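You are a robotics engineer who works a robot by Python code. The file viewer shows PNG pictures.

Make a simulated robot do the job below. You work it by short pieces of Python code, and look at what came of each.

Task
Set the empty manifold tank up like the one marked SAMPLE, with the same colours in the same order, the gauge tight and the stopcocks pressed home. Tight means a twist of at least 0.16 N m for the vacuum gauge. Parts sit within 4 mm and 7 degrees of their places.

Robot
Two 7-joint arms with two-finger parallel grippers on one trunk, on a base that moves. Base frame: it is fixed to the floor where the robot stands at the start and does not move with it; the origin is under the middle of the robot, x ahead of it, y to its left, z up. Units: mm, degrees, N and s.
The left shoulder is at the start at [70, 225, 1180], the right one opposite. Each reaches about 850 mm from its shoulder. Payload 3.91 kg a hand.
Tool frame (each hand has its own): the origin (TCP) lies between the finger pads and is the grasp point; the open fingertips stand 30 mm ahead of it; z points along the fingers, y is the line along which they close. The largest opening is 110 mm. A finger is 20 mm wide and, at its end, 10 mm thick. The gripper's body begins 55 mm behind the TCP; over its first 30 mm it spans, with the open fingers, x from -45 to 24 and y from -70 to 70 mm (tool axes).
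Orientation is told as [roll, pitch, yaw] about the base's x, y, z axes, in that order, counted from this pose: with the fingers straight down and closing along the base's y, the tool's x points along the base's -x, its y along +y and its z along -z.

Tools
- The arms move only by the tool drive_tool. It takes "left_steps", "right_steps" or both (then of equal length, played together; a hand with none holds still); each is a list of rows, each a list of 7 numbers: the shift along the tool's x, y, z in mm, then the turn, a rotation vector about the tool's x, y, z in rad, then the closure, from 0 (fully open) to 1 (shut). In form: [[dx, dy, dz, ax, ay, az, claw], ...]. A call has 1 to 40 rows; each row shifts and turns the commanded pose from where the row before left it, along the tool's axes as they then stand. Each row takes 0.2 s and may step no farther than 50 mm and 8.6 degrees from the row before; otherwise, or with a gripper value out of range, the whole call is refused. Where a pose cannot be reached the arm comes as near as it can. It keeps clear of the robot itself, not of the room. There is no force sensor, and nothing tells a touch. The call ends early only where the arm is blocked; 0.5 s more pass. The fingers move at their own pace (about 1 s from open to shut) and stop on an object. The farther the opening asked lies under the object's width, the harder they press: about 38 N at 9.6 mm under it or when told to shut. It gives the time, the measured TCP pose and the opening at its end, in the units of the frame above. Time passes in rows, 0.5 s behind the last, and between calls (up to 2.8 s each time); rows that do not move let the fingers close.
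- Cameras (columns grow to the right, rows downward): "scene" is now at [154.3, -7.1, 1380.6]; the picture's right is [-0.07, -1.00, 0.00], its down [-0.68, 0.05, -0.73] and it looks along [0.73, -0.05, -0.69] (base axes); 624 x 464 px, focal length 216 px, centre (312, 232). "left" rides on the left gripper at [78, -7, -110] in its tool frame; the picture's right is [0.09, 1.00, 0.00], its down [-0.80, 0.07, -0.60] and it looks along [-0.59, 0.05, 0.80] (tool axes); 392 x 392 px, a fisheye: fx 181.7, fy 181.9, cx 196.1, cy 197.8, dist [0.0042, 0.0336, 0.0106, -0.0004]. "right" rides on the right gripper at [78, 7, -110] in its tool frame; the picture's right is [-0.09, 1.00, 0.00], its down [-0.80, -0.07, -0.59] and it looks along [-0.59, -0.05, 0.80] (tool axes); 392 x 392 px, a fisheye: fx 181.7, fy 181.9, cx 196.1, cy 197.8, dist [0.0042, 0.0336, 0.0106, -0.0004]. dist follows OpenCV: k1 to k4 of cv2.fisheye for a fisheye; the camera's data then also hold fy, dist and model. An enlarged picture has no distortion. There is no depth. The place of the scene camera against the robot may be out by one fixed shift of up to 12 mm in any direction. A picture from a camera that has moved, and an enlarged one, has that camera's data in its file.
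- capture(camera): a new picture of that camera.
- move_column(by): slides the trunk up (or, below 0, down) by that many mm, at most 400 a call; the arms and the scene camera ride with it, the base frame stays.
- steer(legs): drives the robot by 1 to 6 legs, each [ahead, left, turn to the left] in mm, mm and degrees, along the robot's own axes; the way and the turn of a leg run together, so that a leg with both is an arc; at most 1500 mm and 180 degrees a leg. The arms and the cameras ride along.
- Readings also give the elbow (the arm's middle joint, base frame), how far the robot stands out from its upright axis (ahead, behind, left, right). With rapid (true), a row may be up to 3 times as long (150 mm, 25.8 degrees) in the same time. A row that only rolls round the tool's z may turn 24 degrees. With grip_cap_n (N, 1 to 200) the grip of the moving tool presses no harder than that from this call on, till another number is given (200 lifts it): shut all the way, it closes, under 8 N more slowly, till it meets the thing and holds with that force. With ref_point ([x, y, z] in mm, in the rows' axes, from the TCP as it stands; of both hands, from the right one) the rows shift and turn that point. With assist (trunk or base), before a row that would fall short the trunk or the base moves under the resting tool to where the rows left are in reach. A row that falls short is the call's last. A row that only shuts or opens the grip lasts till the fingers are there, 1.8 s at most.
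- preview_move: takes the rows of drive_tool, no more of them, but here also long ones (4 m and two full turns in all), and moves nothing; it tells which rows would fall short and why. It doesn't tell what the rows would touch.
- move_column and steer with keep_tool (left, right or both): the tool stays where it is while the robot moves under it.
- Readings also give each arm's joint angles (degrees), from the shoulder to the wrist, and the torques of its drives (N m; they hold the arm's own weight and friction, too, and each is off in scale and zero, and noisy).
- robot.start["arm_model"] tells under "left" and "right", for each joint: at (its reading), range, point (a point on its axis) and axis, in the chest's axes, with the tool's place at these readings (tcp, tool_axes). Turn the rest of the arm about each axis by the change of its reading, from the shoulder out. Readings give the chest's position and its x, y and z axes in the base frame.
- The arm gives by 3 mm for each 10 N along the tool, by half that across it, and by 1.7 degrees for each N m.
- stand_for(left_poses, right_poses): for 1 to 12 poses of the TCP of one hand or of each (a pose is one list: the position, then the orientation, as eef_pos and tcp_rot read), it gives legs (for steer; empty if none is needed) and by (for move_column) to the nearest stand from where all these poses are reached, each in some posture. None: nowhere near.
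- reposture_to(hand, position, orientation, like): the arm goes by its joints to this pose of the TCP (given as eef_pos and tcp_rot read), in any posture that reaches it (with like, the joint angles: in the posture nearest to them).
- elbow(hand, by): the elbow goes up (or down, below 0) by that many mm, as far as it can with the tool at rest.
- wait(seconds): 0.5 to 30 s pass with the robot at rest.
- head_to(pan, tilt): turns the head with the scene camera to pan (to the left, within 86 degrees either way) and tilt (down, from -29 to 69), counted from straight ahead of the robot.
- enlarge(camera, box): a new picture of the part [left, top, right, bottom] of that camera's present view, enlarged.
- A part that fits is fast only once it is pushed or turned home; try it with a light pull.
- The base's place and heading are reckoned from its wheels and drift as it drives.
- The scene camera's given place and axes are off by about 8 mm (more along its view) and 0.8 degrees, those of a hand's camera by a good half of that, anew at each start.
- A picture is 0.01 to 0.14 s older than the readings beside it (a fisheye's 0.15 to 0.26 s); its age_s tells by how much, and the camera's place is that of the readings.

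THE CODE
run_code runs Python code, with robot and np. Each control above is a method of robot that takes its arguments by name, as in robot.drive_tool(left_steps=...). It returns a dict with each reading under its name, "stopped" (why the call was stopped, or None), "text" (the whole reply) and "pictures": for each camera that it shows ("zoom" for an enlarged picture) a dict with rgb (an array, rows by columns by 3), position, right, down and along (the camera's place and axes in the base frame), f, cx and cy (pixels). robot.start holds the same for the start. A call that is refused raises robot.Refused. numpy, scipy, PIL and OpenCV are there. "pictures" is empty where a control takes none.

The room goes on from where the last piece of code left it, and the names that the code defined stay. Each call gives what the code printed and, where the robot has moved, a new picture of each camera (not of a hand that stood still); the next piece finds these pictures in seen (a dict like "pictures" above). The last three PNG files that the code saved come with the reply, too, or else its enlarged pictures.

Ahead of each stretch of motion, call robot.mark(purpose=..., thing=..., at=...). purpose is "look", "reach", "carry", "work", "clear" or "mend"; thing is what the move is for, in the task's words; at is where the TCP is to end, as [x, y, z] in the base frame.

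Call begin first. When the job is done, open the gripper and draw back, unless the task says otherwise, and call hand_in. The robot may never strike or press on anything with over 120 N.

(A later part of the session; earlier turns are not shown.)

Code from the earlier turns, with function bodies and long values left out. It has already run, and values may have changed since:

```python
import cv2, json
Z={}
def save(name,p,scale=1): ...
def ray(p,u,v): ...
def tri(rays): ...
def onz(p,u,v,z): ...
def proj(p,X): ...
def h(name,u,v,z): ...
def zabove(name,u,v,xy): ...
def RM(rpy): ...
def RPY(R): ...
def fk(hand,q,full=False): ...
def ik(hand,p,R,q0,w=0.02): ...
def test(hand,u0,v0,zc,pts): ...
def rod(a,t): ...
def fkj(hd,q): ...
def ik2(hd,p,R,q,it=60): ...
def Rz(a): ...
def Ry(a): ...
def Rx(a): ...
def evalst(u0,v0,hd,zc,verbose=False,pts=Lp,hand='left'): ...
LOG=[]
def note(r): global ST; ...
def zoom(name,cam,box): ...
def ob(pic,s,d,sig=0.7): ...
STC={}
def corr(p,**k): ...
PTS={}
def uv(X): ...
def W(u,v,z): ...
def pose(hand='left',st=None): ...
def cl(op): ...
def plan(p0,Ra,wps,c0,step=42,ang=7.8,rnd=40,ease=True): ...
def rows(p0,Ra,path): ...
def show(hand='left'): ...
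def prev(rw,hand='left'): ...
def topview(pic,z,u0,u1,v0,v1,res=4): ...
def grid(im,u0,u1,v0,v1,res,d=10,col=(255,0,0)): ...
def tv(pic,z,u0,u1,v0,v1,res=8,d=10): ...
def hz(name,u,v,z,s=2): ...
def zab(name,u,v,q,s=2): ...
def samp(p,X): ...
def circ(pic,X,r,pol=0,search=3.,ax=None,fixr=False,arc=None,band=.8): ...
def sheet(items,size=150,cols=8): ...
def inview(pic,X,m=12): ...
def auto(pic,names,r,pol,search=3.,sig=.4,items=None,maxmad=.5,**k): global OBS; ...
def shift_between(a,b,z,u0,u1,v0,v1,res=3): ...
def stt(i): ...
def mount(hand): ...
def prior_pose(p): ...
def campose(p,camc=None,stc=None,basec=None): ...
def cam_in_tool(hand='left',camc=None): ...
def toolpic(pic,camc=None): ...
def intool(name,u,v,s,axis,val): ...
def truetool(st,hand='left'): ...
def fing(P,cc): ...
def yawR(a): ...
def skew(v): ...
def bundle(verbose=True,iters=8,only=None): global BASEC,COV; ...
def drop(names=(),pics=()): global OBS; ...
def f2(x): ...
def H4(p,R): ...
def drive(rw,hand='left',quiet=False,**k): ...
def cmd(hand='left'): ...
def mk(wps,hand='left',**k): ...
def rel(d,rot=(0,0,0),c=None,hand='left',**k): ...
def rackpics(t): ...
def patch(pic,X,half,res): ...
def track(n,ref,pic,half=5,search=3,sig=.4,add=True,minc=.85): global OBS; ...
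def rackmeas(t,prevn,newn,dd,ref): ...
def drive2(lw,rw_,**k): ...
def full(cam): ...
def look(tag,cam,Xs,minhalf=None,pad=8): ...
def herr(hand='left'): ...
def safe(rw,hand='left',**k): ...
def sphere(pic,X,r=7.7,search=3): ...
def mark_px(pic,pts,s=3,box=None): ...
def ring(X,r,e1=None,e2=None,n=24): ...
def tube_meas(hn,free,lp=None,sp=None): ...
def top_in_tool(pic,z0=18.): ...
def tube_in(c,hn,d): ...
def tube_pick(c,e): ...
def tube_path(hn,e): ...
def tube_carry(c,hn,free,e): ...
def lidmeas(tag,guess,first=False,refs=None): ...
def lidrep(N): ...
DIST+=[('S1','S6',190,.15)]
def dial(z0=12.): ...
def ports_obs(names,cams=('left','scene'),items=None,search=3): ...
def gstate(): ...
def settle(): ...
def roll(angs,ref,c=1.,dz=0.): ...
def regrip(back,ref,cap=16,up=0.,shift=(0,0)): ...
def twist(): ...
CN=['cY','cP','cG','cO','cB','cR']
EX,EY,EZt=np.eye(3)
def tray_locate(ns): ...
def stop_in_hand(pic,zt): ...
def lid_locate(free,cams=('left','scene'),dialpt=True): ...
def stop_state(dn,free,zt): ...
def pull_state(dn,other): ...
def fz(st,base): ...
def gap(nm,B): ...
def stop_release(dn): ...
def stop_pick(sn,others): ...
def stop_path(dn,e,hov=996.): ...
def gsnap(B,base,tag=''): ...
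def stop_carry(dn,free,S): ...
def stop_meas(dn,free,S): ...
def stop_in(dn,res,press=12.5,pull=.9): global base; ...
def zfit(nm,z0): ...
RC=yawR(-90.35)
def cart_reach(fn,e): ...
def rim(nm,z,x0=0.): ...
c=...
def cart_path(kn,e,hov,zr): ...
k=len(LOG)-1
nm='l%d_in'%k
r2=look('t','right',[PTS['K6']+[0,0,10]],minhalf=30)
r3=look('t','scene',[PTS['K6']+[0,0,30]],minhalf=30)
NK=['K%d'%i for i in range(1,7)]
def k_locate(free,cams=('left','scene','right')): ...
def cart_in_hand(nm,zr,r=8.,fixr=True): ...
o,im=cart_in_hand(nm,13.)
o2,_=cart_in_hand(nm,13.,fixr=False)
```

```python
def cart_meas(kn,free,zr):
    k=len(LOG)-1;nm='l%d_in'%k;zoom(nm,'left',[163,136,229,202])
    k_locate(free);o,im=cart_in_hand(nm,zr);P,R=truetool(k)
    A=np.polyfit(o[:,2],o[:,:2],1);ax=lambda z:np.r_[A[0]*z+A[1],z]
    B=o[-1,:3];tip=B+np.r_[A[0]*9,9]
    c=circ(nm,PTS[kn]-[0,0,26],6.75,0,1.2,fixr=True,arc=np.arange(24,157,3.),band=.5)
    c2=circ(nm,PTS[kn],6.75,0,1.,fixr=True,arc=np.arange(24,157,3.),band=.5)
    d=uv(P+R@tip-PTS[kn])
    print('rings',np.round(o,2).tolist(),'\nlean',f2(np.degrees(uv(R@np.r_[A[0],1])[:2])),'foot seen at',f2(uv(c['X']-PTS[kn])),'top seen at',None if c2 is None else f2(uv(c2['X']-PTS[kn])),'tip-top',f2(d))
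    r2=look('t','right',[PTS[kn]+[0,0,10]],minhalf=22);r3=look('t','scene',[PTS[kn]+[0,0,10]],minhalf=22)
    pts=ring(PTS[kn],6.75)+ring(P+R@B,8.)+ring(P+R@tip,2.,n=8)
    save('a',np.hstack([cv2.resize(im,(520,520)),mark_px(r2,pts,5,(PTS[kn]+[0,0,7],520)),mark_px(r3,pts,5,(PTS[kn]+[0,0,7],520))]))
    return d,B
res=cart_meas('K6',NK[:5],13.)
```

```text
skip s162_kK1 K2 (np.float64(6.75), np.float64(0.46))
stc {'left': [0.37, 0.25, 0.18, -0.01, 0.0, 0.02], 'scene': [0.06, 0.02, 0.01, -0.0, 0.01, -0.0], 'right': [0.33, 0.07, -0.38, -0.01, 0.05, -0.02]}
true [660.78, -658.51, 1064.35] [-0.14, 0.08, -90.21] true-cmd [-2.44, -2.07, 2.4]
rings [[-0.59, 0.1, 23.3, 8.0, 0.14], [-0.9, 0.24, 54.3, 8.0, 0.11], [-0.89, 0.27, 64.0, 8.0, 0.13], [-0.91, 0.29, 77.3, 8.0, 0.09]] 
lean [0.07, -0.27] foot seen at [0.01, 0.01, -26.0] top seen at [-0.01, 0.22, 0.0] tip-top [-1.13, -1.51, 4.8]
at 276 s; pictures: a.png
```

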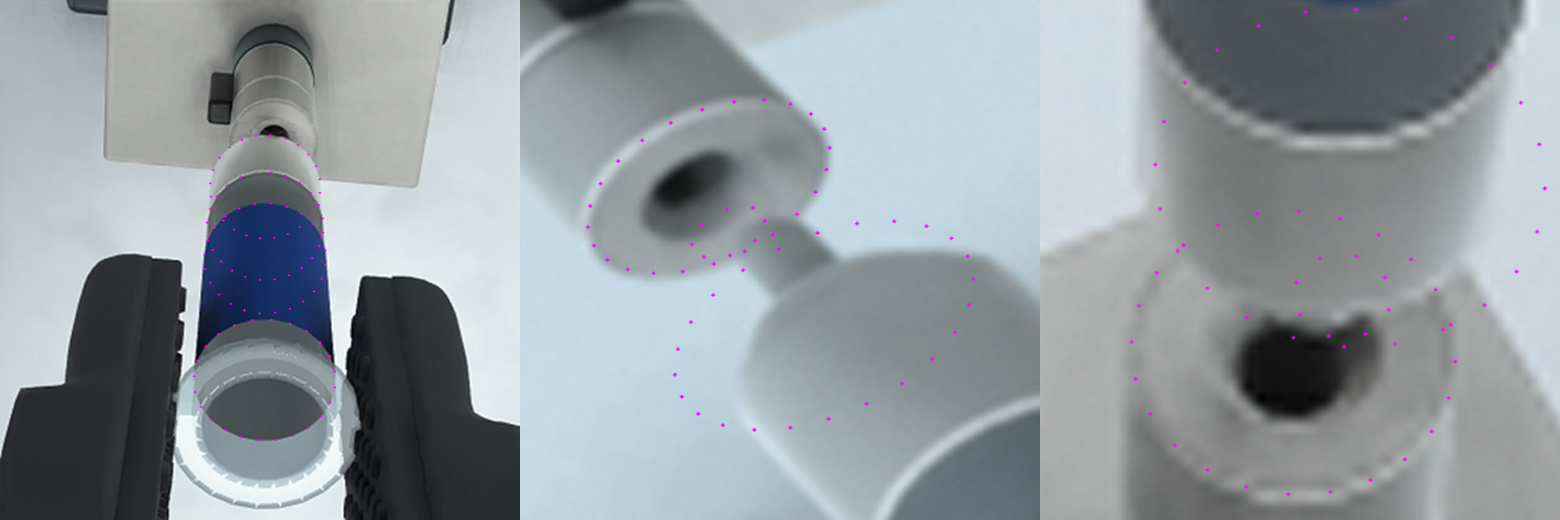

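```python
def ring3(pics,X,r,half=66,search=2.,verbose=False):
    X=np.array(X,float)
    for it in range(3):
        A=np.zeros((3,3));b=np.zeros(3);rs=[];info=[]
        for nm in pics:
            p=corr(nm);az=np.degrees(np.arctan2(*uv(p['position']-X)[[1,0]]))
            c=circ(p,X,r,0,search if it==0 else .6,fixr=(it<2),arc=az+np.arange(-half,half+1,3.),band=.6)
            if c is None:continue
            if it==2: rs.append(round(c['r'],2));c=circ(p,X,r,0,.6,fixr=True,arc=az+np.arange(-half,half+1,3.),band=.6)
            d=c['X']-p['position'];d/=np.linalg.norm(d);M=np.eye(3)-np.outer(d,d);A+=M;b+=M@c['X'];info.append((M,c['X'],round(c['mad'],2)))
        X=np.linalg.solve(A,b)
    return X,rs,[round(float(np.linalg.norm(M@(X-Y))),2) for M,Y,_ in info],[m for _,_,m in info]
k=len(LOG)-1;P,R=truetool(k)
r2=look('t','right',[PTS['K6']+[0,0,25]],minhalf=33);r3=look('t','scene',[PTS['K6']+[0,0,25]],minhalf=26)
pts=[]
for z in (54.3,64.):
    for r in (7.9,8.):
        X,rs,e,m=ring3([nm,r2,r3],P+R@[-.3,.2,z-1],r);print(z,r,'tool',f2(R.T@(X-P)),'rel K6',f2(uv(X-PTS['K6'])),rs,e,m)
    pts+=ring(X,r)
tipX=X-[0,0,21.];pts+=ring(tipX,2,n=8)+ring(PTS['K6'],6.75)
save('a',np.hstack([mark_px(r2,pts,3,(PTS['K6']+[0,0,18],760)),mark_px(r3,pts,3,(PTS['K6']+[0,0,18],760))]))
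```

```text
54.3 7.9 tool [0.62, 0.13, 50.91] rel K6 [-1.24, 0.03, 40.19] [np.float64(7.92), np.float64(7.86), np.float64(8.07)] [0.09, 0.18, 0.09] [np.float64(0.11), np.float64(0.06), np.float64(0.17)]
54.3 8.0 tool [0.58, 0.13, 50.8] rel K6 [-1.23, -0.02, 40.31] [np.float64(7.91), np.float64(7.86), np.float64(8.06)] [0.06, 0.14, 0.08] [np.float64(0.15), np.float64(0.07), np.float64(0.17)]
64.0 7.9 tool [0.57, 0.2, 60.62] rel K6 [-1.19, -0.02, 30.48] [np.float64(7.74), np.float64(7.6), np.float64(7.79)] [0.09, 0.17, 0.08] [np.float64(0.19), np.float64(0.07), np.float64(0.15)]
64.0 8.0 tool [0.54, 0.21, 60.5] rel K6 [-1.18, -0.05, 30.61] [np.float64(7.73), np.float64(7.6), np.float64(7.78)] [0.09, 0.14, 0.09] [np.float64(0.28), np.float64(0.1), np.float64(0.18)]
at 276 s; pictures: a.png
```

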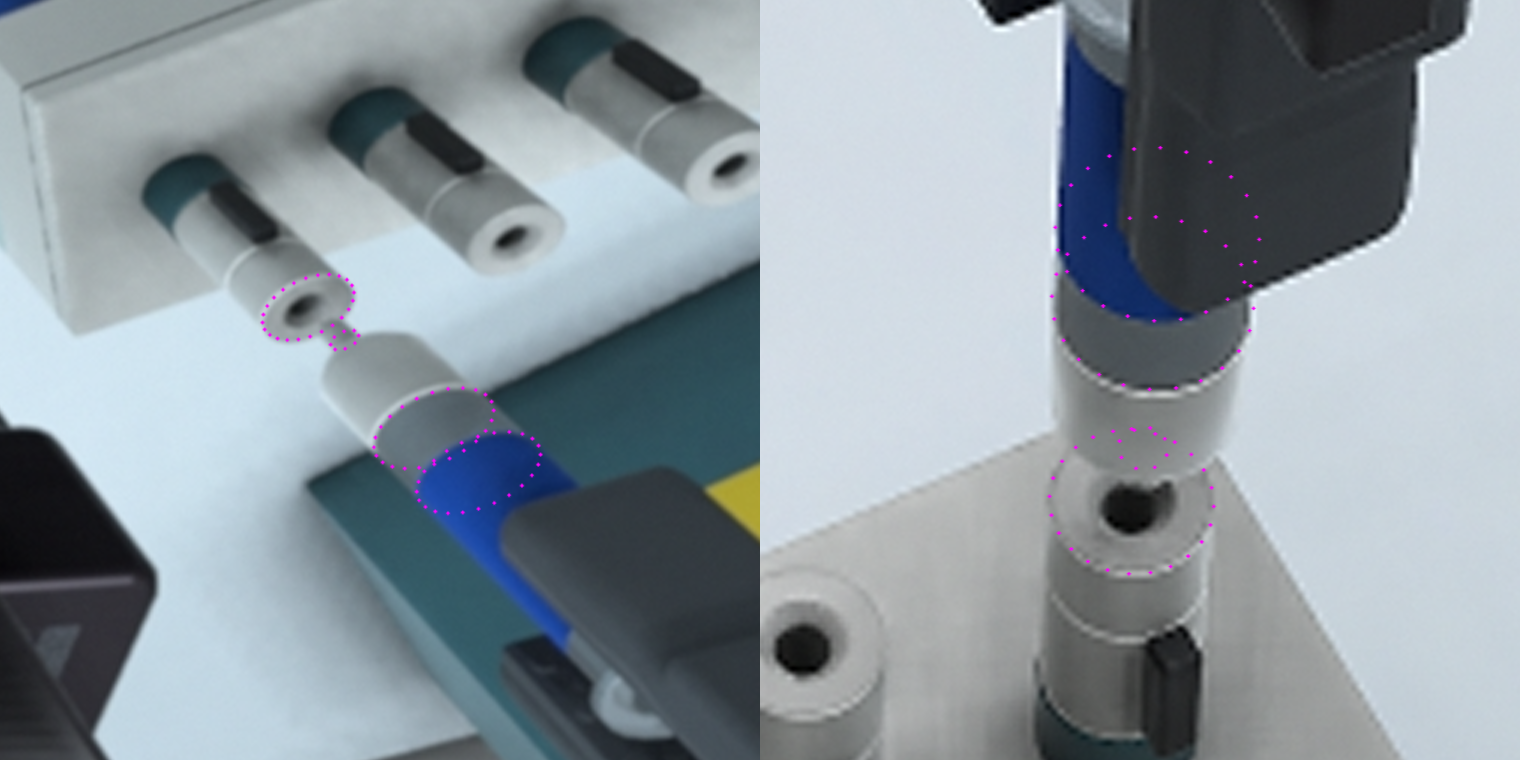

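```python
def cart_ring(kn,zg,xg=(.5,.1)):
    k=len(LOG)-1;nm='l%d_in'%k
    if nm not in Z:zoom(nm,'left',[163,136,229,202])
    r2=look('t','right',[PTS[kn]+[0,0,22]],minhalf=33);r3=look('t','scene',[PTS[kn]+[0,0,22]],minhalf=26)
    P,R=truetool(k);X,rs,e,m=ring3([nm,r2,r3],P+R@np.r_[xg,zg],7.9)
    t=R.T@(X-P);d=uv(X-PTS[kn]);print('band edge: tool',f2(t),'rel',kn,f2(d),f2(rs),e,f2(m))
    pts=ring(X,7.9)+ring(PTS[kn],6.75)
    save('a',np.hstack([cv2.resize(mark_px(nm,pts,2),(520,520)),mark_px(r2,pts,2,(PTS[kn]+[0,0,14],520)),mark_px(r3,pts,2,(PTS[kn]+[0,0,14],520))]))
    return d,t
base=ST;p,R=cmd()
robot.mark(purpose='work',thing='blue cartridge',at=(PTS['K6']+[0,0,77]).tolist())
drive(rows(p,R,[(p+W(1.2,0,-z),R,1.) for z in (1.5,4,7,10,13,16,18,19.5)]));settle()
print(fz(ST,base),fz(LOG[-2],base))
k_locate(NK[:5]);res=cart_ring('K6',50.9)
```

```text
left t 277.6 uvz [664.22, -658.14, 1051.2] rpy [-0.1, 0.1, -90.0] open 18.7 q [102.9, -4.2, -115.0, 71.9, -68.8, 20.1, 99.1] tau [11.27, 1.53, 2.25, -3.84, 0.02, -0.25, -0.16] chest z 1343.4 stopped None
   read-cmd [-0.2, -1.71, 8.75] [0.1, 0.1, 0.35]
[1.27, -0.42, -10.41] [1.58, -1.07, -11.83]
skip r164_kK4 K5 (np.float64(6.75), np.float64(0.52))
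stc {'left': [-0.7, -0.4, 0.26, 0.01, -0.04, -0.01], 'scene': [0.03, 0.02, -0.06, -0.01, 0.01, 0.01], 'right': [-0.11, 0.03, -0.09, -0.01, 0.0, -0.02]}
true [663.03, -658.32, 1050.64] [-0.15, -0.15, -90.22] true-cmd [-1.39, -1.88, 8.19]
band edge: tool [0.62, -0.18, 51.06] rel K6 [0.69, 0.0, 26.33] [7.92, 8.22, 8.2] [0.05, 0.11, 0.07] [0.11, 0.11, 0.16]
at 278 s; pictures: scene, left, a.png
```

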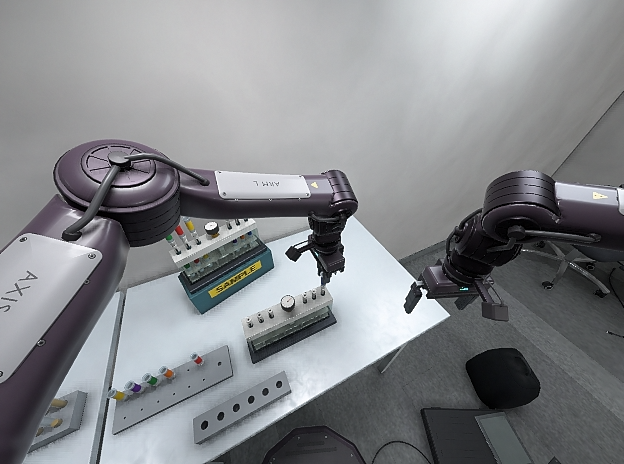

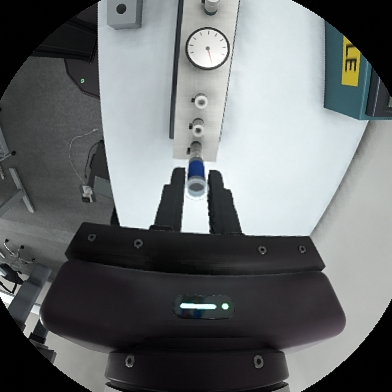

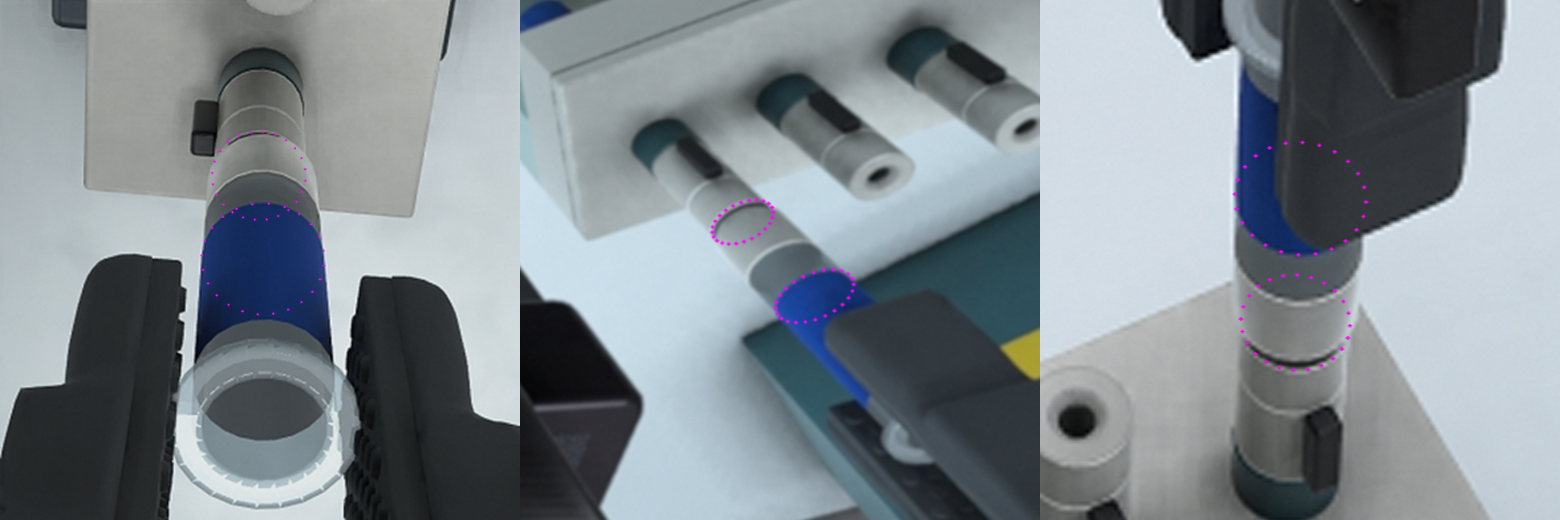

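```python
drive([[0,0,2.2,0,0,0,1.],[0,0,1.8,0,0,0,1.]]);settle()
print(fz(ST,base),fz(LOG[-2],base));k_locate(NK[:5]);r1=cart_ring('K6',50.9)
drive([[0,0,z,0,0,0,1.] for z in (-3.5,-3.5,-1.8,-1.1,-.6)]);settle()
print(fz(ST,base),fz(LOG[-2],base));k_locate(NK[:5]);r2=cart_ring('K6',50.9)
```

```text
left t 278.7 uvz [663.81, -659.16, 1049.6] rpy [0.1, -0.2, -90.1] open 19.1 q [102.8, -4.3, -115.0, 71.6, -68.6, 19.9, 98.9] tau [8.15, 0.83, -0.14, -2.72, -0.03, -0.17, -0.14] chest z 1343.0 stopped None
   read-cmd [-0.61, -2.73, 11.15] [-0.2, -0.1, 0.25]
[0.89, -0.28, -18.36] [1.39, -0.83, -19.86]
skip s166_kK1 K2 (np.float64(6.75), np.float64(0.41))
skip s166_kK1 K3 (np.float64(6.75), np.float64(0.45))
skip s166_kK4 K5 (np.float64(6.75), np.float64(0.42))
skip r166_kK4 K5 (np.float64(6.75), np.float64(0.46))
stc {'left': [-0.16, 0.49, -0.46, -0.01, -0.01, 0.01], 'scene': [0.03, 0.05, 0.03, -0.0, 0.0, 0.0], 'right': [-0.09, 0.02, -0.08, -0.01, 0.0, -0.02]}
true [663.9, -659.13, 1050.13] [0.04, -0.31, -90.21] true-cmd [-0.52, -2.7, 11.68]
band edge: tool [1.22, -0.77, 50.47] rel K6 [1.15, -0.34, 26.41] [7.94, 8.25, 8.21] [0.09, 0.19, 0.11] [0.12, 0.11, 0.13]
left t 280.6 uvz [664.35, -659.17, 1052.1] rpy [-0.1, 0.0, -90.1] open 18.6 q [103.0, -4.1, -114.6, 72.2, -69.2, 19.9, 99.2] tau [16.28, 2.02, 4.88, -4.41, -0.26, 0.18, -0.1] chest z 1343.5 stopped None
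   read-cmd [-0.07, -2.73, 3.15] [0.0, 0.1, 0.25]
[0.28, -0.07, -0.58] [-0.37, 0.56, 0.68]
skip r168_kK4 K5 (np.float64(6.75), np.float64(0.5))
stc {'left': [-0.36, -0.31, -0.07, 0.01, -0.01, -0.02], 'scene': [0.04, 0.01, -0.03, -0.0, 0.0, 0.0], 'right': [0.22, -0.58, -0.22, 0.03, 0.03, -0.06]}
true [663.47, -658.75, 1051.8] [-0.15, -0.0, -90.22] true-cmd [-0.95, -2.31, 2.85]
band edge: tool [0.88, -0.48, 50.27] rel K6 [0.84, -0.03, 28.29] [7.97, 8.21, 8.36] [0.15, 0.24, 0.11] [0.12, 0.11, 0.22]
at 281 s; pictures: scene, a.png
```

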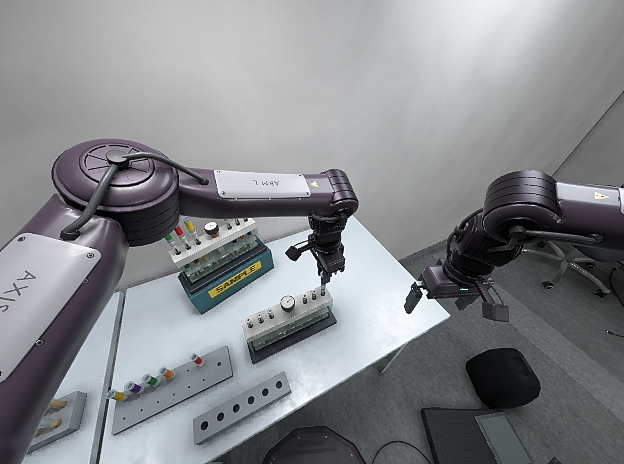

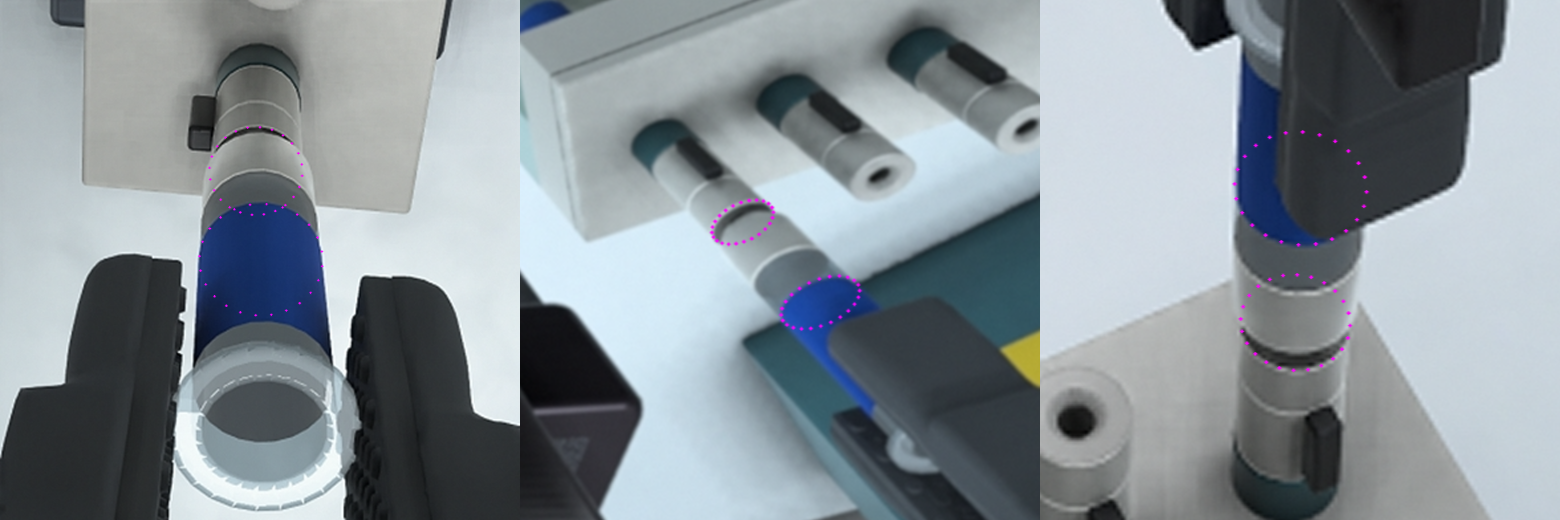

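```python
p,R=cmd()
drive(rows(p,R,[(p+W(-.6,0,-z),R,1.) for z in (2,4.5,7,8,8,5.5,3.2)]));settle()
print(fz(ST,base),fz(LOG[-2],base));k_locate(NK[:5]);r1=cart_ring('K6',50.4)
if abs(r1[0][2]-26.4)<.5:
    robot.mark(purpose='clear',thing='blue cartridge',at=(PTS['K6']+[0,0,115]).tolist())
    drive([[0,0,0,0,0,0,cl(32)]]);settle()
    k_locate(NK[:5]);r2=cart_ring('K6',51.)
```

```text
left t 282.6 uvz [664.39, -658.0, 1050.6] rpy [-0.2, 0.0, -90.2] open 18.6 q [102.7, -4.1, -114.6, 71.8, -69.1, 19.9, 98.8] tau [15.96, 3.03, 4.59, -4.18, -0.37, -0.13, -0.06] chest z 1342.3 stopped None
   read-cmd [0.57, -1.56, 4.85] [0.0, 0.2, 0.15]
[0.95, 0.88, -2.14] [0.98, 0.77, -0.57]
skip s170_kK1 K1 (np.float64(6.75), np.float64(0.4))
skip s170_kK4 K5 (np.float64(6.75), np.float64(0.41))
skip r170_kK4 K5 (np.float64(6.75), np.float64(0.5))
stc {'left': [-0.12, 0.55, 0.43, -0.03, -0.05, 0.05], 'scene': [0.02, -0.01, 0.03, 0.0, 0.0, 0.0], 'right': [0.05, -0.45, -0.24, 0.02, 0.02, -0.05]}
true [663.72, -658.78, 1050.04] [-0.21, -0.16, -90.2] true-cmd [-0.1, -2.34, 4.29]
band edge: tool [0.98, -0.48, 50.45] rel K6 [1.04, -0.1, 26.34] [7.93, 8.32, 8.05] [0.14, 0.3, 0.17] [0.11, 0.12, 0.16]
left t 283.9 uvz [663.1, -658.77, 1049.8] rpy [-0.3, 0.1, -90.1] open 32.9 q [102.6, -4.1, -114.6, 72.0, -69.1, 19.7, 98.9] tau [16.6, 1.84, 4.82, -4.31, -0.27, 0.19, -0.14] chest z 1343.7 stopped None
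   read-cmd [-0.72, -2.34, 4.05] [0.1, 0.3, 0.25]
skip l172_kK4 K5 (np.float64(6.75), np.float64(0.46))
skip r172_kK4 K5 (np.float64(6.75), np.float64(0.56))
stc {'left': [0.33, -0.43, 0.21, 0.01, 0.02, 0.0], 'scene': [0.04, -0.01, -0.06, -0.0, 0.01, 0.0], 'right': [0.1, -0.48, -0.23, 0.03, 0.02, -0.05]}
true [663.69, -658.59, 1049.4] [-0.19, -0.07, -90.23] true-cmd [-0.13, -2.15, 3.65]
band edge: tool [0.94, -1.17, 49.83] rel K6 [0.34, 0.14, 26.33] [7.87, 8.25, 8.12] [0.09, 0.19, 0.11] [0.12, 0.11, 0.13]
at 284 s; pictures: scene, left, a.png
```

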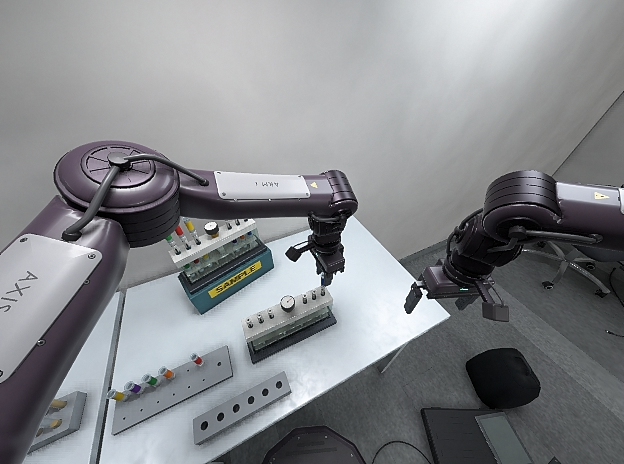

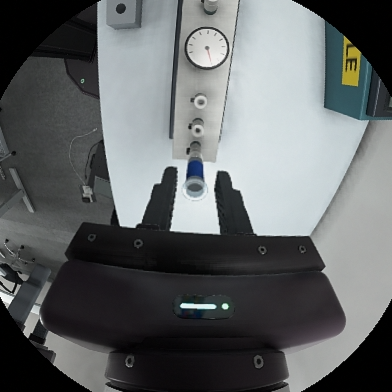

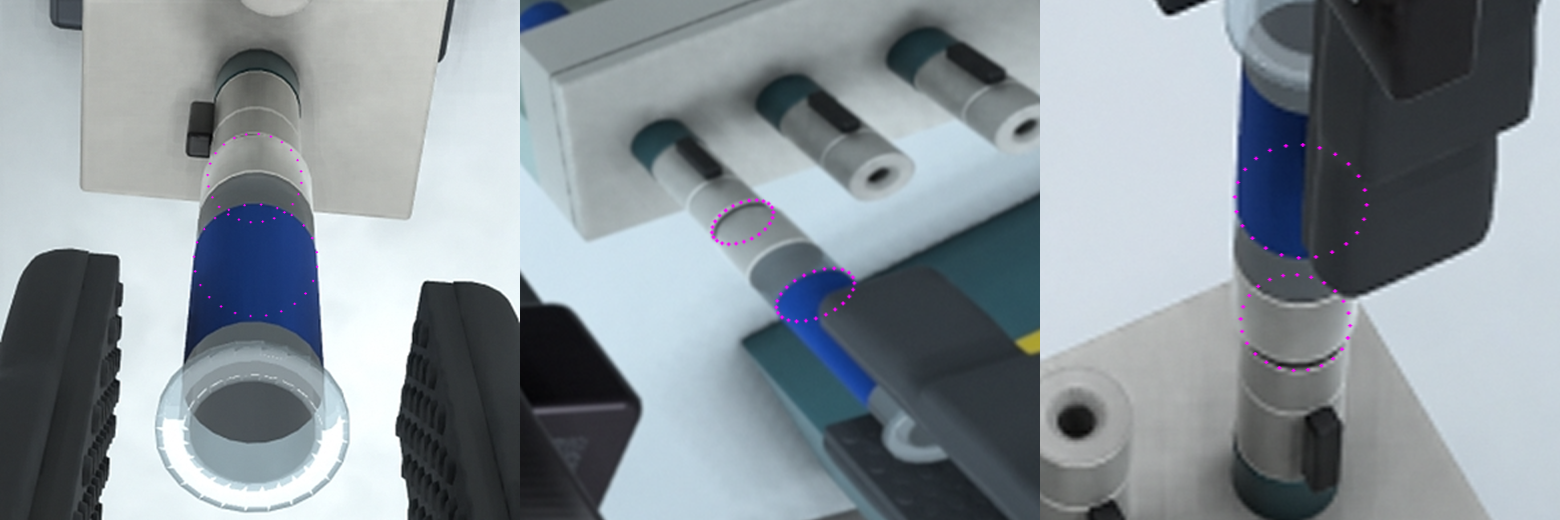

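```python
def cart_pick(fn,e):
    t=uv(PTS[fn]);g=np.r_[t[:2],891.]-e;q=uv(cmd()[0])
    robot.mark(purpose='reach',thing=CN[fn]+' cartridge',at=W(t[0],t[1],891.).tolist())
    wp=[(W(q[0],q[1]+28,q[2]+6),None,cl(32))]
    if q[1]<-480:wp+=[(W(669,-410,1036),None,cl(34))]
    wp+=[(W(g[0],g[1],935),RC,cl(36)),(W(*g),RC,cl(32))]
    if safe(mk(wp,step=40,rnd=20)) is None:return None
    settle();k=len(LOG)-1;zoom('l%d_in'%k,'left',[158,132,234,208])
    P,R=truetool(k);m=R.T@(PTS[fn]-P);c=rim('l%d_in'%k,m[2]+.8);print('by map',f2(m),'seen',f2(c['X']),round(c['r'],2),round(c['mad'],2))
    x=c['X']
    if abs(x[1])>3.5 or abs(x[0])>4 or abs(c['r']-10.35)>.4:save('a',Z['l%d_in'%k]['rgb'],2);return None
    rw=[[0,0,0,0,0,0,1.]]
    if abs(x[1])>.9 or abs(x[0])>2: rw=[[float(x[0]),float(x[1])*.9,0,0,0,0,cl(28)]]+rw
    drive(rw,grip_cap_n=25);settle()
    k=len(LOG)-1;zoom('l%d_in'%k,'left',[158,132,234,208]);P,R=truetool(k);m2=R.T@(PTS[fn]-P)
    zr=(m[2]+m2[2])/2+.8;c=rim('l%d_in'%k,zr);print('held',f2(c['X']),round(c['r'],2),ST['left_opening'])
    save('a',Z['l%d_in'%k]['rgb'],1.5)
    return c['X'] if 17.5<ST['left_opening']<20.5 else None
CN=dict(FY='yellow',FP='purple',FG='green',FO='orange',FB='blue',FR='red')
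F=cart_pick('FO',np.array([-1.2,-1.2,2.2]))
```

```text
left t 288.7 uvz [675.87, -194.45, 890.2] rpy [-0.2, -0.0, -90.3] open 32.9 q [86.6, 77.3, -124.9, 109.3, -53.6, -12.4, 49.9] tau [7.03, 0.96, 4.29, -0.31, -0.13, -0.02, -0.05] chest z 1341.1 stopped None
   read-cmd [-2.78, -3.48, 1.4] [0.0, 0.2, 0.05]
by map [1.89, 1.86, 10.35] seen [1.35, 1.92, 11.15] 10.41 0.68
left t 290.8 uvz [678.26, -191.2, 890.8] rpy [0.1, -0.3, -90.1] open 18.7 q [86.6, 77.8, -124.8, 109.3, -53.4, -12.4, 49.4] tau [7.15, 1.09, 4.01, 0.22, -0.24, 0.1, -0.07] chest z 1341.1 stopped None
   read-cmd [-2.12, -1.57, 2.0] [-0.3, -0.1, 0.25]
held [-0.72, -0.2, 11.85] 10.45 18.7
at 291 s; pictures: scene, left, a.png
```

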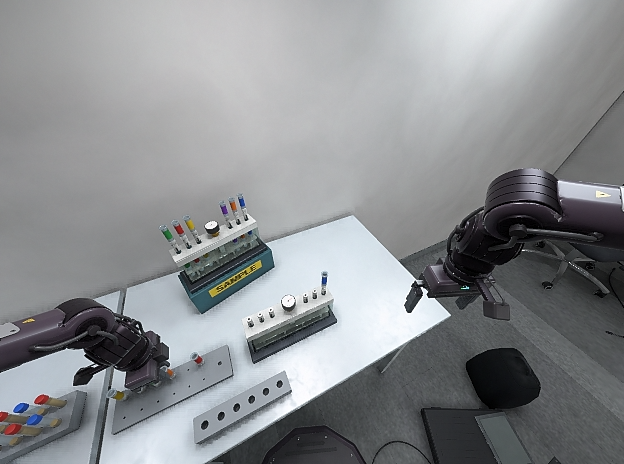

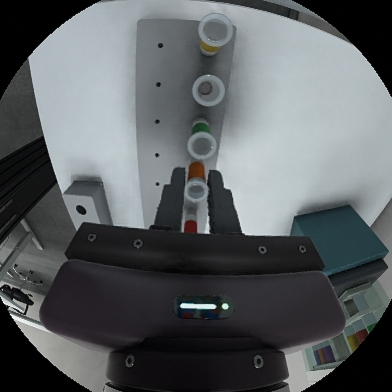

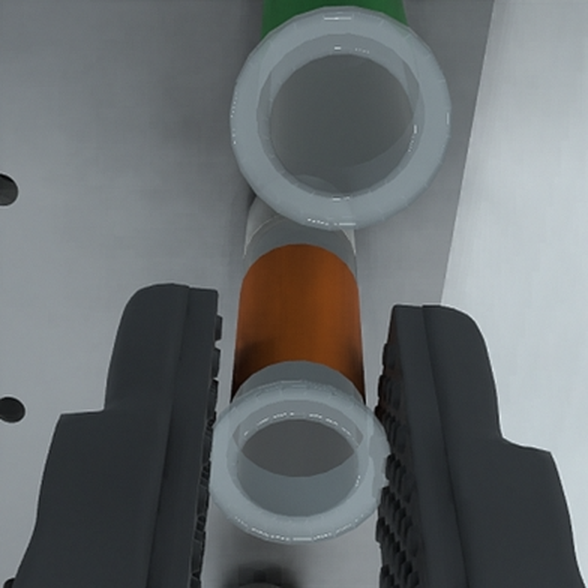

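```python
def cart_path(kn,e,hov,zr):
    q=uv(cmd()[0]);t=np.r_[uv(PTS[kn])[:2],uv(PTS[kn])[2]+hov+zr+71.6]-e
    top=(1066 if t[1]<-520 else 1060)+zr
    wp=[(W(q[0],q[1],970+zr),None,None)]
    if t[1]<-450: wp+=[(W(668,-385,top),None,None)]
    return wp+[(W(t[0],t[1]+(12 if t[1]<-450 else 26),top),None,None),(W(*t),None,None)]
def cart_lean(nm,t):
    p=toolpic(nm);o=[]
    for dz in (-30.,0.):
        c=circ(p,t+[0,0,dz],7.9,0,2.,ax=(EX,EY),fixr=True,arc=np.arange(-66,67,3.),band=.5);o.append(c['X'])
    return (o[1]-o[0])/30
print('blue lean in tool',np.degrees(cart_lean('l162_in',np.array([.6,.13,50.9]))[:2]))
def cart_meas(kn,free,zb):
    k=len(LOG)-1;nm='l%d_in'%k;zoom(nm,'left',[163,136,229,202]);k_locate(free)
    d,t=cart_ring(kn,zb,(0,0));P,R=truetool(k);a=uv(R@cart_lean(nm,t));tip=d+a*33.7
    print('lean',f2(np.degrees(a[:2])),'tip-top',f2(tip));return tip,d,t
def cart_carry(fn,kn,free,F,e):
    robot.mark(purpose='carry',thing=CN[fn]+' cartridge',at=(PTS[kn]+[0,0,77]).tolist())
    if safe(mk(cart_path(kn,np.array(e)+[F[1],F[0],0],3.5,F[2]),step=34,rnd=18)) is None:return None
    settle();return cart_meas(kn,free,F[2]+37.9)
res=cart_carry('FO','K5',NK[:4],F,(-1.5,-1.9,2.4))
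```

```text
blue lean in tool [-0.2  0.2]
left t 296.2 uvz [663.14, -626.65, 1060.7] rpy [-0.1, 0.0, -90.1] open 18.7 q [103.9, 2.8, -112.0, 80.8, -70.9, 16.8, 100.2] tau [16.2, 1.94, 5.64, -3.72, -0.26, 0.07, -0.07] chest z 1342.3 stopped None
   read-cmd [-0.79, -1.46, 3.11] [0.0, 0.1, 0.25]
skip l178_kK3 K3 (np.float64(6.75), np.float64(0.46))
stc {'left': [-0.58, 0.36, 0.4, -0.02, 0.0, -0.04], 'scene': [0.05, -0.02, -0.09, -0.0, 0.0, -0.0], 'right': [-0.46, -0.1, 0.43, -0.01, -0.06, -0.04]}
true [662.41, -627.59, 1060.57] [-0.01, -0.02, -90.19] true-cmd [-1.52, -2.4, 2.98]
band edge: tool [-0.75, -0.01, 50.52] rel K5 [0.15, -0.57, 37.0] [7.85, 7.73, 9.29] [0.28, 0.23, 0.43] [0.1, 0.05, 0.46]
lean [0.49, 0.14] tip-top [0.44, -0.49, 3.3]
at 297 s; pictures: scene, left, a.png
```

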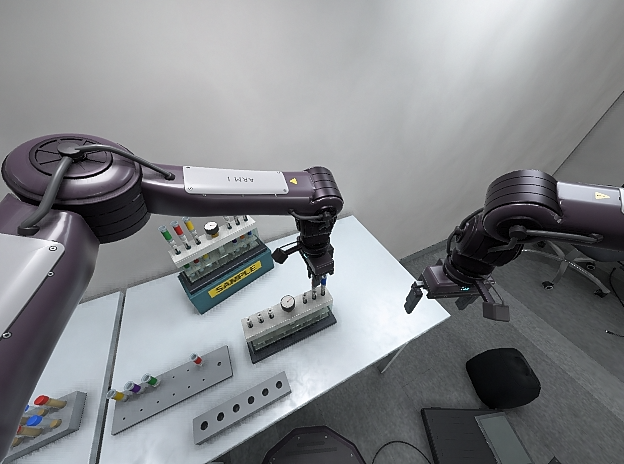

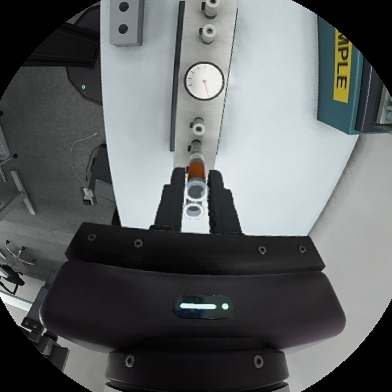

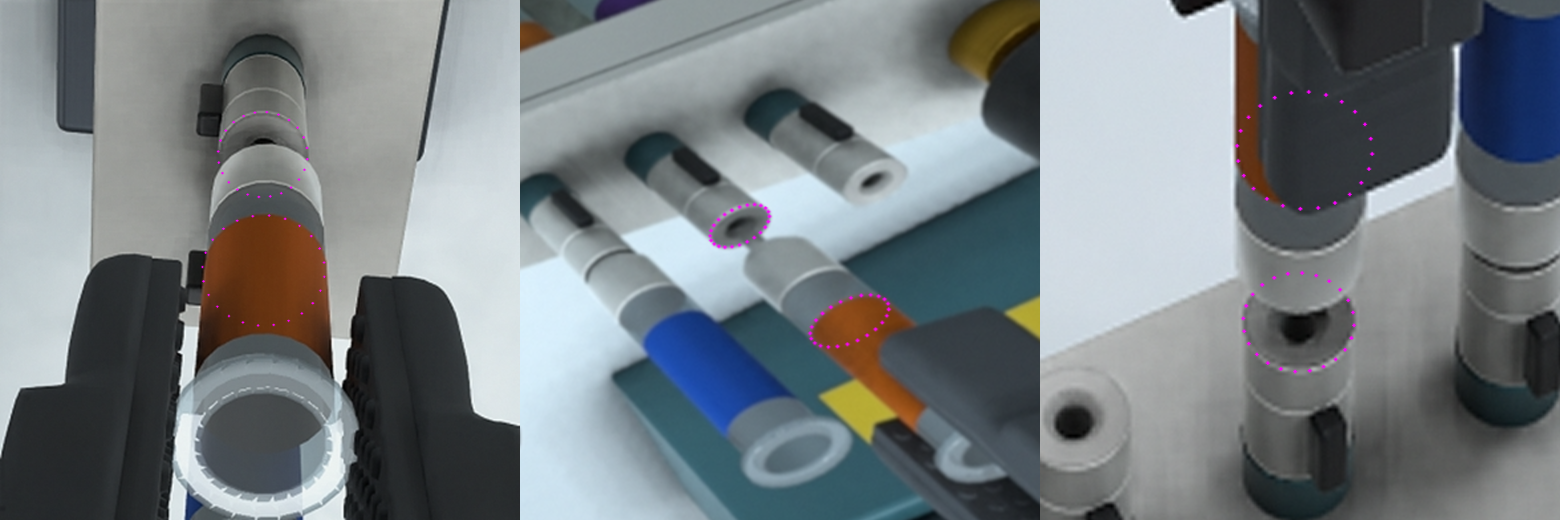

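```python
def cart_ring(kn,zg,xg=(.5,.1)):
    k=len(LOG)-1;nm='l%d_in'%k
    if nm not in Z:zoom(nm,'left',[163,136,229,202])
    r2=look('t','right',[PTS[kn]+[0,0,22]],minhalf=33);r3=look('t','scene',[PTS[kn]+[0,0,22]],minhalf=26)
    P,R=truetool(k);X,rs,e,m=ring3([nm,r2],P+R@np.r_[xg,zg],7.9)
    Y,rs2,e2,m2=ring3([nm,r2,r3],X-[0,0,9.7],7.8,search=1.)
    t=R.T@(X-P);d=uv(X-PTS[kn]);print('band edge: tool',f2(t),'rel',kn,f2(d),f2(rs),e,f2(m),'| white ring',f2(uv(Y-PTS[kn])+[0,0,9.7]),f2(rs2),e2)
    pts=ring(X,7.9)+ring(PTS[kn],6.75)+ring(Y,7.8)
    save('a',np.hstack([cv2.resize(mark_px(nm,pts,2),(520,520)),mark_px(r2,pts,2,(PTS[kn]+[0,0,14],520)),mark_px(r3,pts,2,(PTS[kn]+[0,0,14],520))]))
    return d,t
def cart_in(fn,kn,free,res):
    tip,d,t=res;base=ST;p,R=cmd();h=d[2]-26.35
    robot.mark(purpose='work',thing=CN[fn]+' cartridge',at=(PTS[kn]+[0,0,77]).tolist())
    drive(rows(p,R,[(p+W(-tip[0],-tip[1],-z),R,1.) for z in (1.,3.,6.,h-1.5,h+1.5,h+4.5,h+6.5,h+6.5,h+3.5,h+1.5)]));settle()
    print(fz(ST,base),fz(LOG[-2],base));k_locate(free);d2,t2=cart_ring(kn,t[2],t[:2])
    if abs(d2[2]-26.4)>.7:return False
    robot.mark(purpose='clear',thing=CN[fn]+' cartridge',at=(PTS[kn]+W(0,28,83)).tolist())
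    drive([[0,0,0,0,0,0,cl(32)]],quiet=True);return True
ok=cart_in('FO','K5',NK[:4],res);print(ok)
```

```text
left t 298.9 uvz [663.81, -627.13, 1051.6] rpy [0.0, 0.0, -90.1] open 18.7 q [102.6, 2.6, -112.5, 80.4, -70.3, 15.7, 100.1] tau [15.16, 2.09, 5.13, -3.14, -0.35, 0.05, -0.05] chest z 1342.1 stopped None
   read-cmd [0.32, -2.43, 6.16] [-0.0, 0.0, 0.25]
[-1.68, 0.45, -2.44] [-0.09, 0.51, -1.55]
skip l180_kK4 K4 (np.float64(6.75), np.float64(0.48))
skip s180_kK4 K4 (np.float64(6.75), np.float64(0.47))
skip r180_kK4 K4 (np.float64(6.75), np.float64(0.41))
stc {'left': [-0.26, -0.37, 0.66, -0.02, -0.01, -0.01], 'scene': [0.02, 0.02, 0.02, -0.0, 0.01, 0.01], 'right': [-0.35, -0.18, 0.41, 0.01, -0.06, -0.02]}
true [662.13, -627.13, 1050.49] [0.15, -0.11, -90.14] true-cmd [-1.35, -2.44, 5.05]
band edge: tool [-0.56, -0.18, 50.81] rel K5 [-0.16, -0.02, 26.6] [7.89, 8.01] [0.17, 0.17] [0.09, 0.07] | white ring [-0.04, 0.0, 26.31] [7.78, 8.04, 7.66] [0.15, 0.03, 0.17]
True
at 300 s; pictures: scene, left, a.png
```

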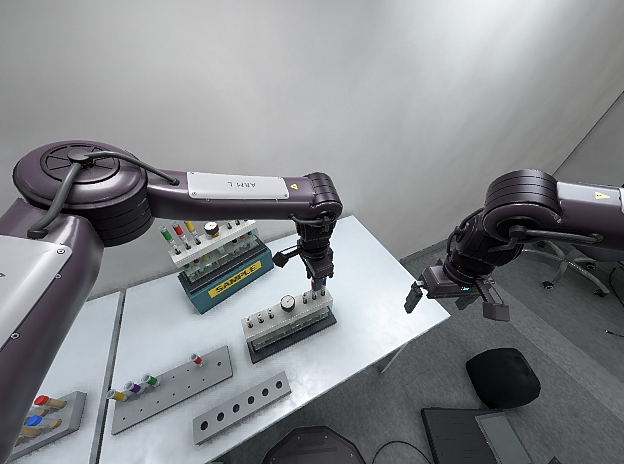

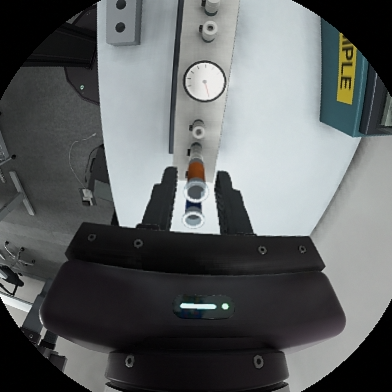

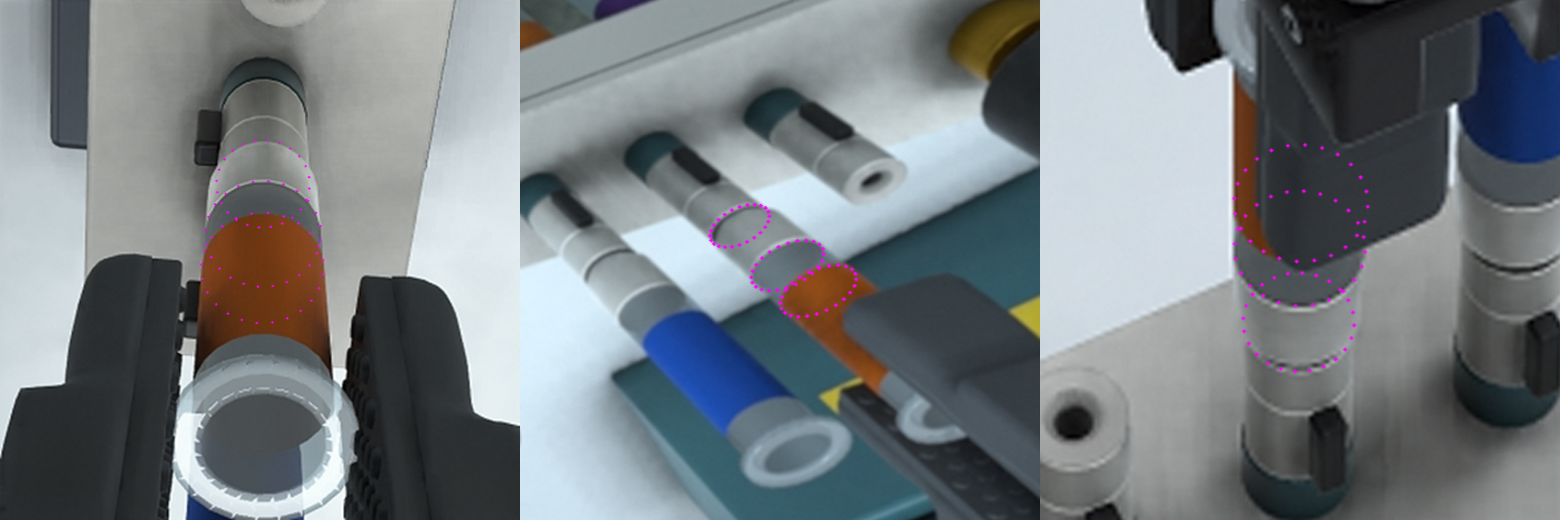

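```python
F=cart_pick('FP',np.array([-2.2,-1.6,1.8]))
```

```text
left t 304.8 uvz [675.42, -116.28, 893.9] rpy [-0.1, -0.2, -90.2] open 31.8 q [92.1, 89.3, -129.7, 106.5, -53.4, -9.8, 35.7] tau [4.87, -0.54, 4.45, -0.19, -0.1, 0.01, -0.02] chest z 1340.4 stopped None
   read-cmd [-4.51, -1.57, 4.7] [-0.2, 0.1, 0.15]
by map [0.35, 3.0, 14.57] seen [-1.74, 3.94, 15.37] 10.43 0.37
at 305 s; pictures: scene, left, a.png
```

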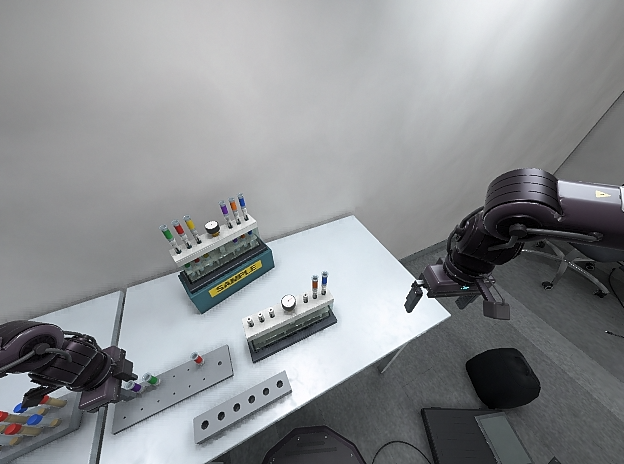

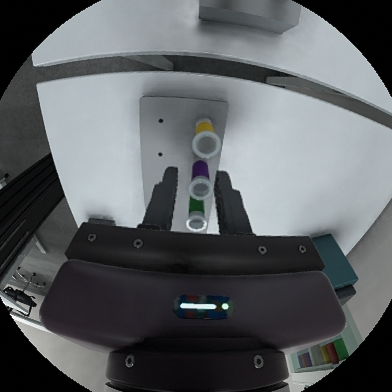

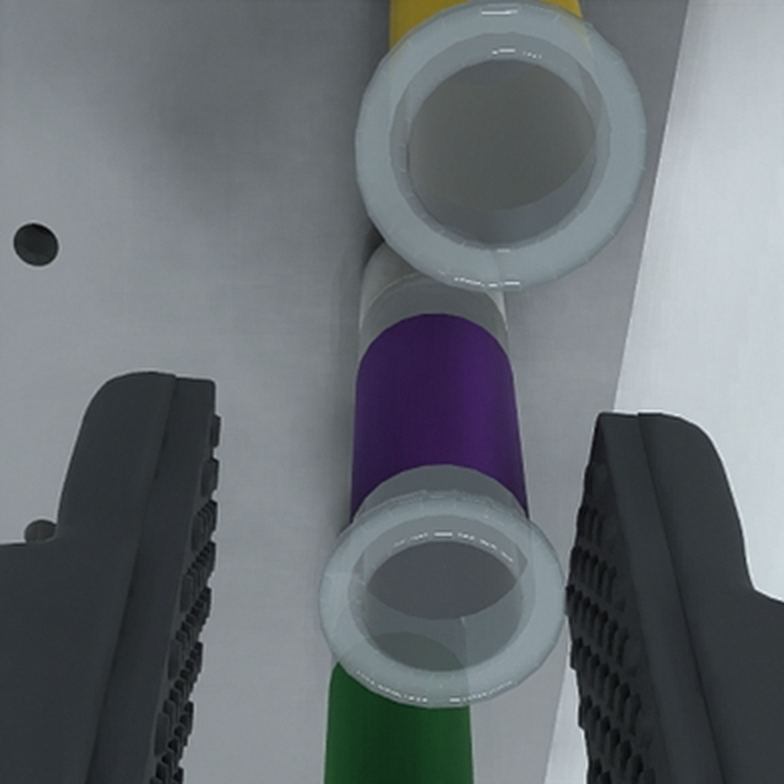

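```python
def cart_close(fn,dx,dy):
    drive([[dx,dy,0,0,0,0,cl(30)],[0,0,0,0,0,0,1.]],grip_cap_n=25);settle()
    k=len(LOG)-1;zoom('l%d_in'%k,'left',[158,132,234,208]);P,R=truetool(k);m2=R.T@(PTS[fn]-P)
    c=rim('l%d_in'%k,m2[2]+.8);print('by map',f2(m2),'held',f2(c['X']),round(c['r'],2),ST['left_opening'])
    save('a',Z['l%d_in'%k]['rgb'],1.5)
    return c['X'] if 17.5<ST['left_opening']<20.5 else None
F=cart_close('FP',-1.,3.4)
```

```text
left t 307.4 uvz [678.48, -118.06, 893.4] rpy [0.0, 0.0, -90.2] open 18.9 q [91.9, 88.4, -129.4, 106.0, -53.4, -9.7, 36.3] tau [5.65, 0.47, 5.2, -0.85, -0.17, 0.05, -0.15] chest z 1340.4 stopped None
   read-cmd [-4.85, -2.32, 4.2] [-0.0, 0.0, 0.15]
by map [1.21, -0.08, 14.4] held [0.51, 0.14, 15.2] 10.46 18.9
at 308 s; pictures: scene, left, a.png
```

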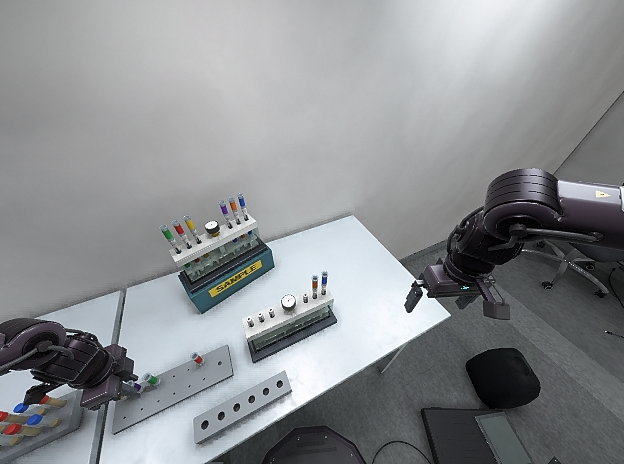

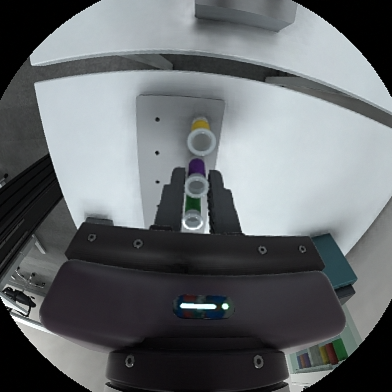

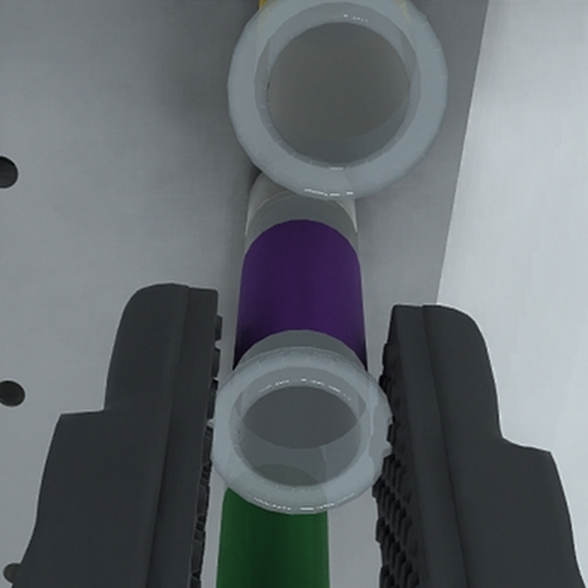

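```python
res=cart_carry('FP','K4',NK[:3],F,(-1.4,-2.3,2.6))
```

```text
left t 313.1 uvz [663.89, -598.37, 1064.9] rpy [0.0, 0.1, -90.2] open 18.9 q [106.3, 8.0, -113.0, 88.1, -69.9, 16.6, 101.6] tau [15.84, 2.2, 5.8, -3.65, -0.28, 0.07, -0.04] chest z 1339.6 stopped None
   read-cmd [0.21, -2.38, 4.19] [0.1, -0.0, 0.15]
stc {'left': [-0.23, 0.14, -0.08, -0.01, -0.0, -0.01], 'scene': [0.03, -0.01, -0.03, -0.0, 0.0, 0.0], 'right': [-0.18, -0.16, 0.27, 0.0, -0.04, -0.02]}
true [662.77, -598.27, 1065.71] [-0.03, 0.06, -90.26] true-cmd [-0.9, -2.28, 5.0]
band edge: tool [1.91, -0.05, 52.9] rel K4 [0.29, 1.48, 39.79] [7.87, 7.65] [0.02, 0.02] [0.11, 0.04] | white ring [0.46, 1.49, 39.53] [7.77, 7.74, 7.8] [0.14, 0.15, 0.17]
lean [-0.01, 0.04] tip-top [0.29, 1.51, 6.09]
at 314 s; pictures: scene, left, a.png
```

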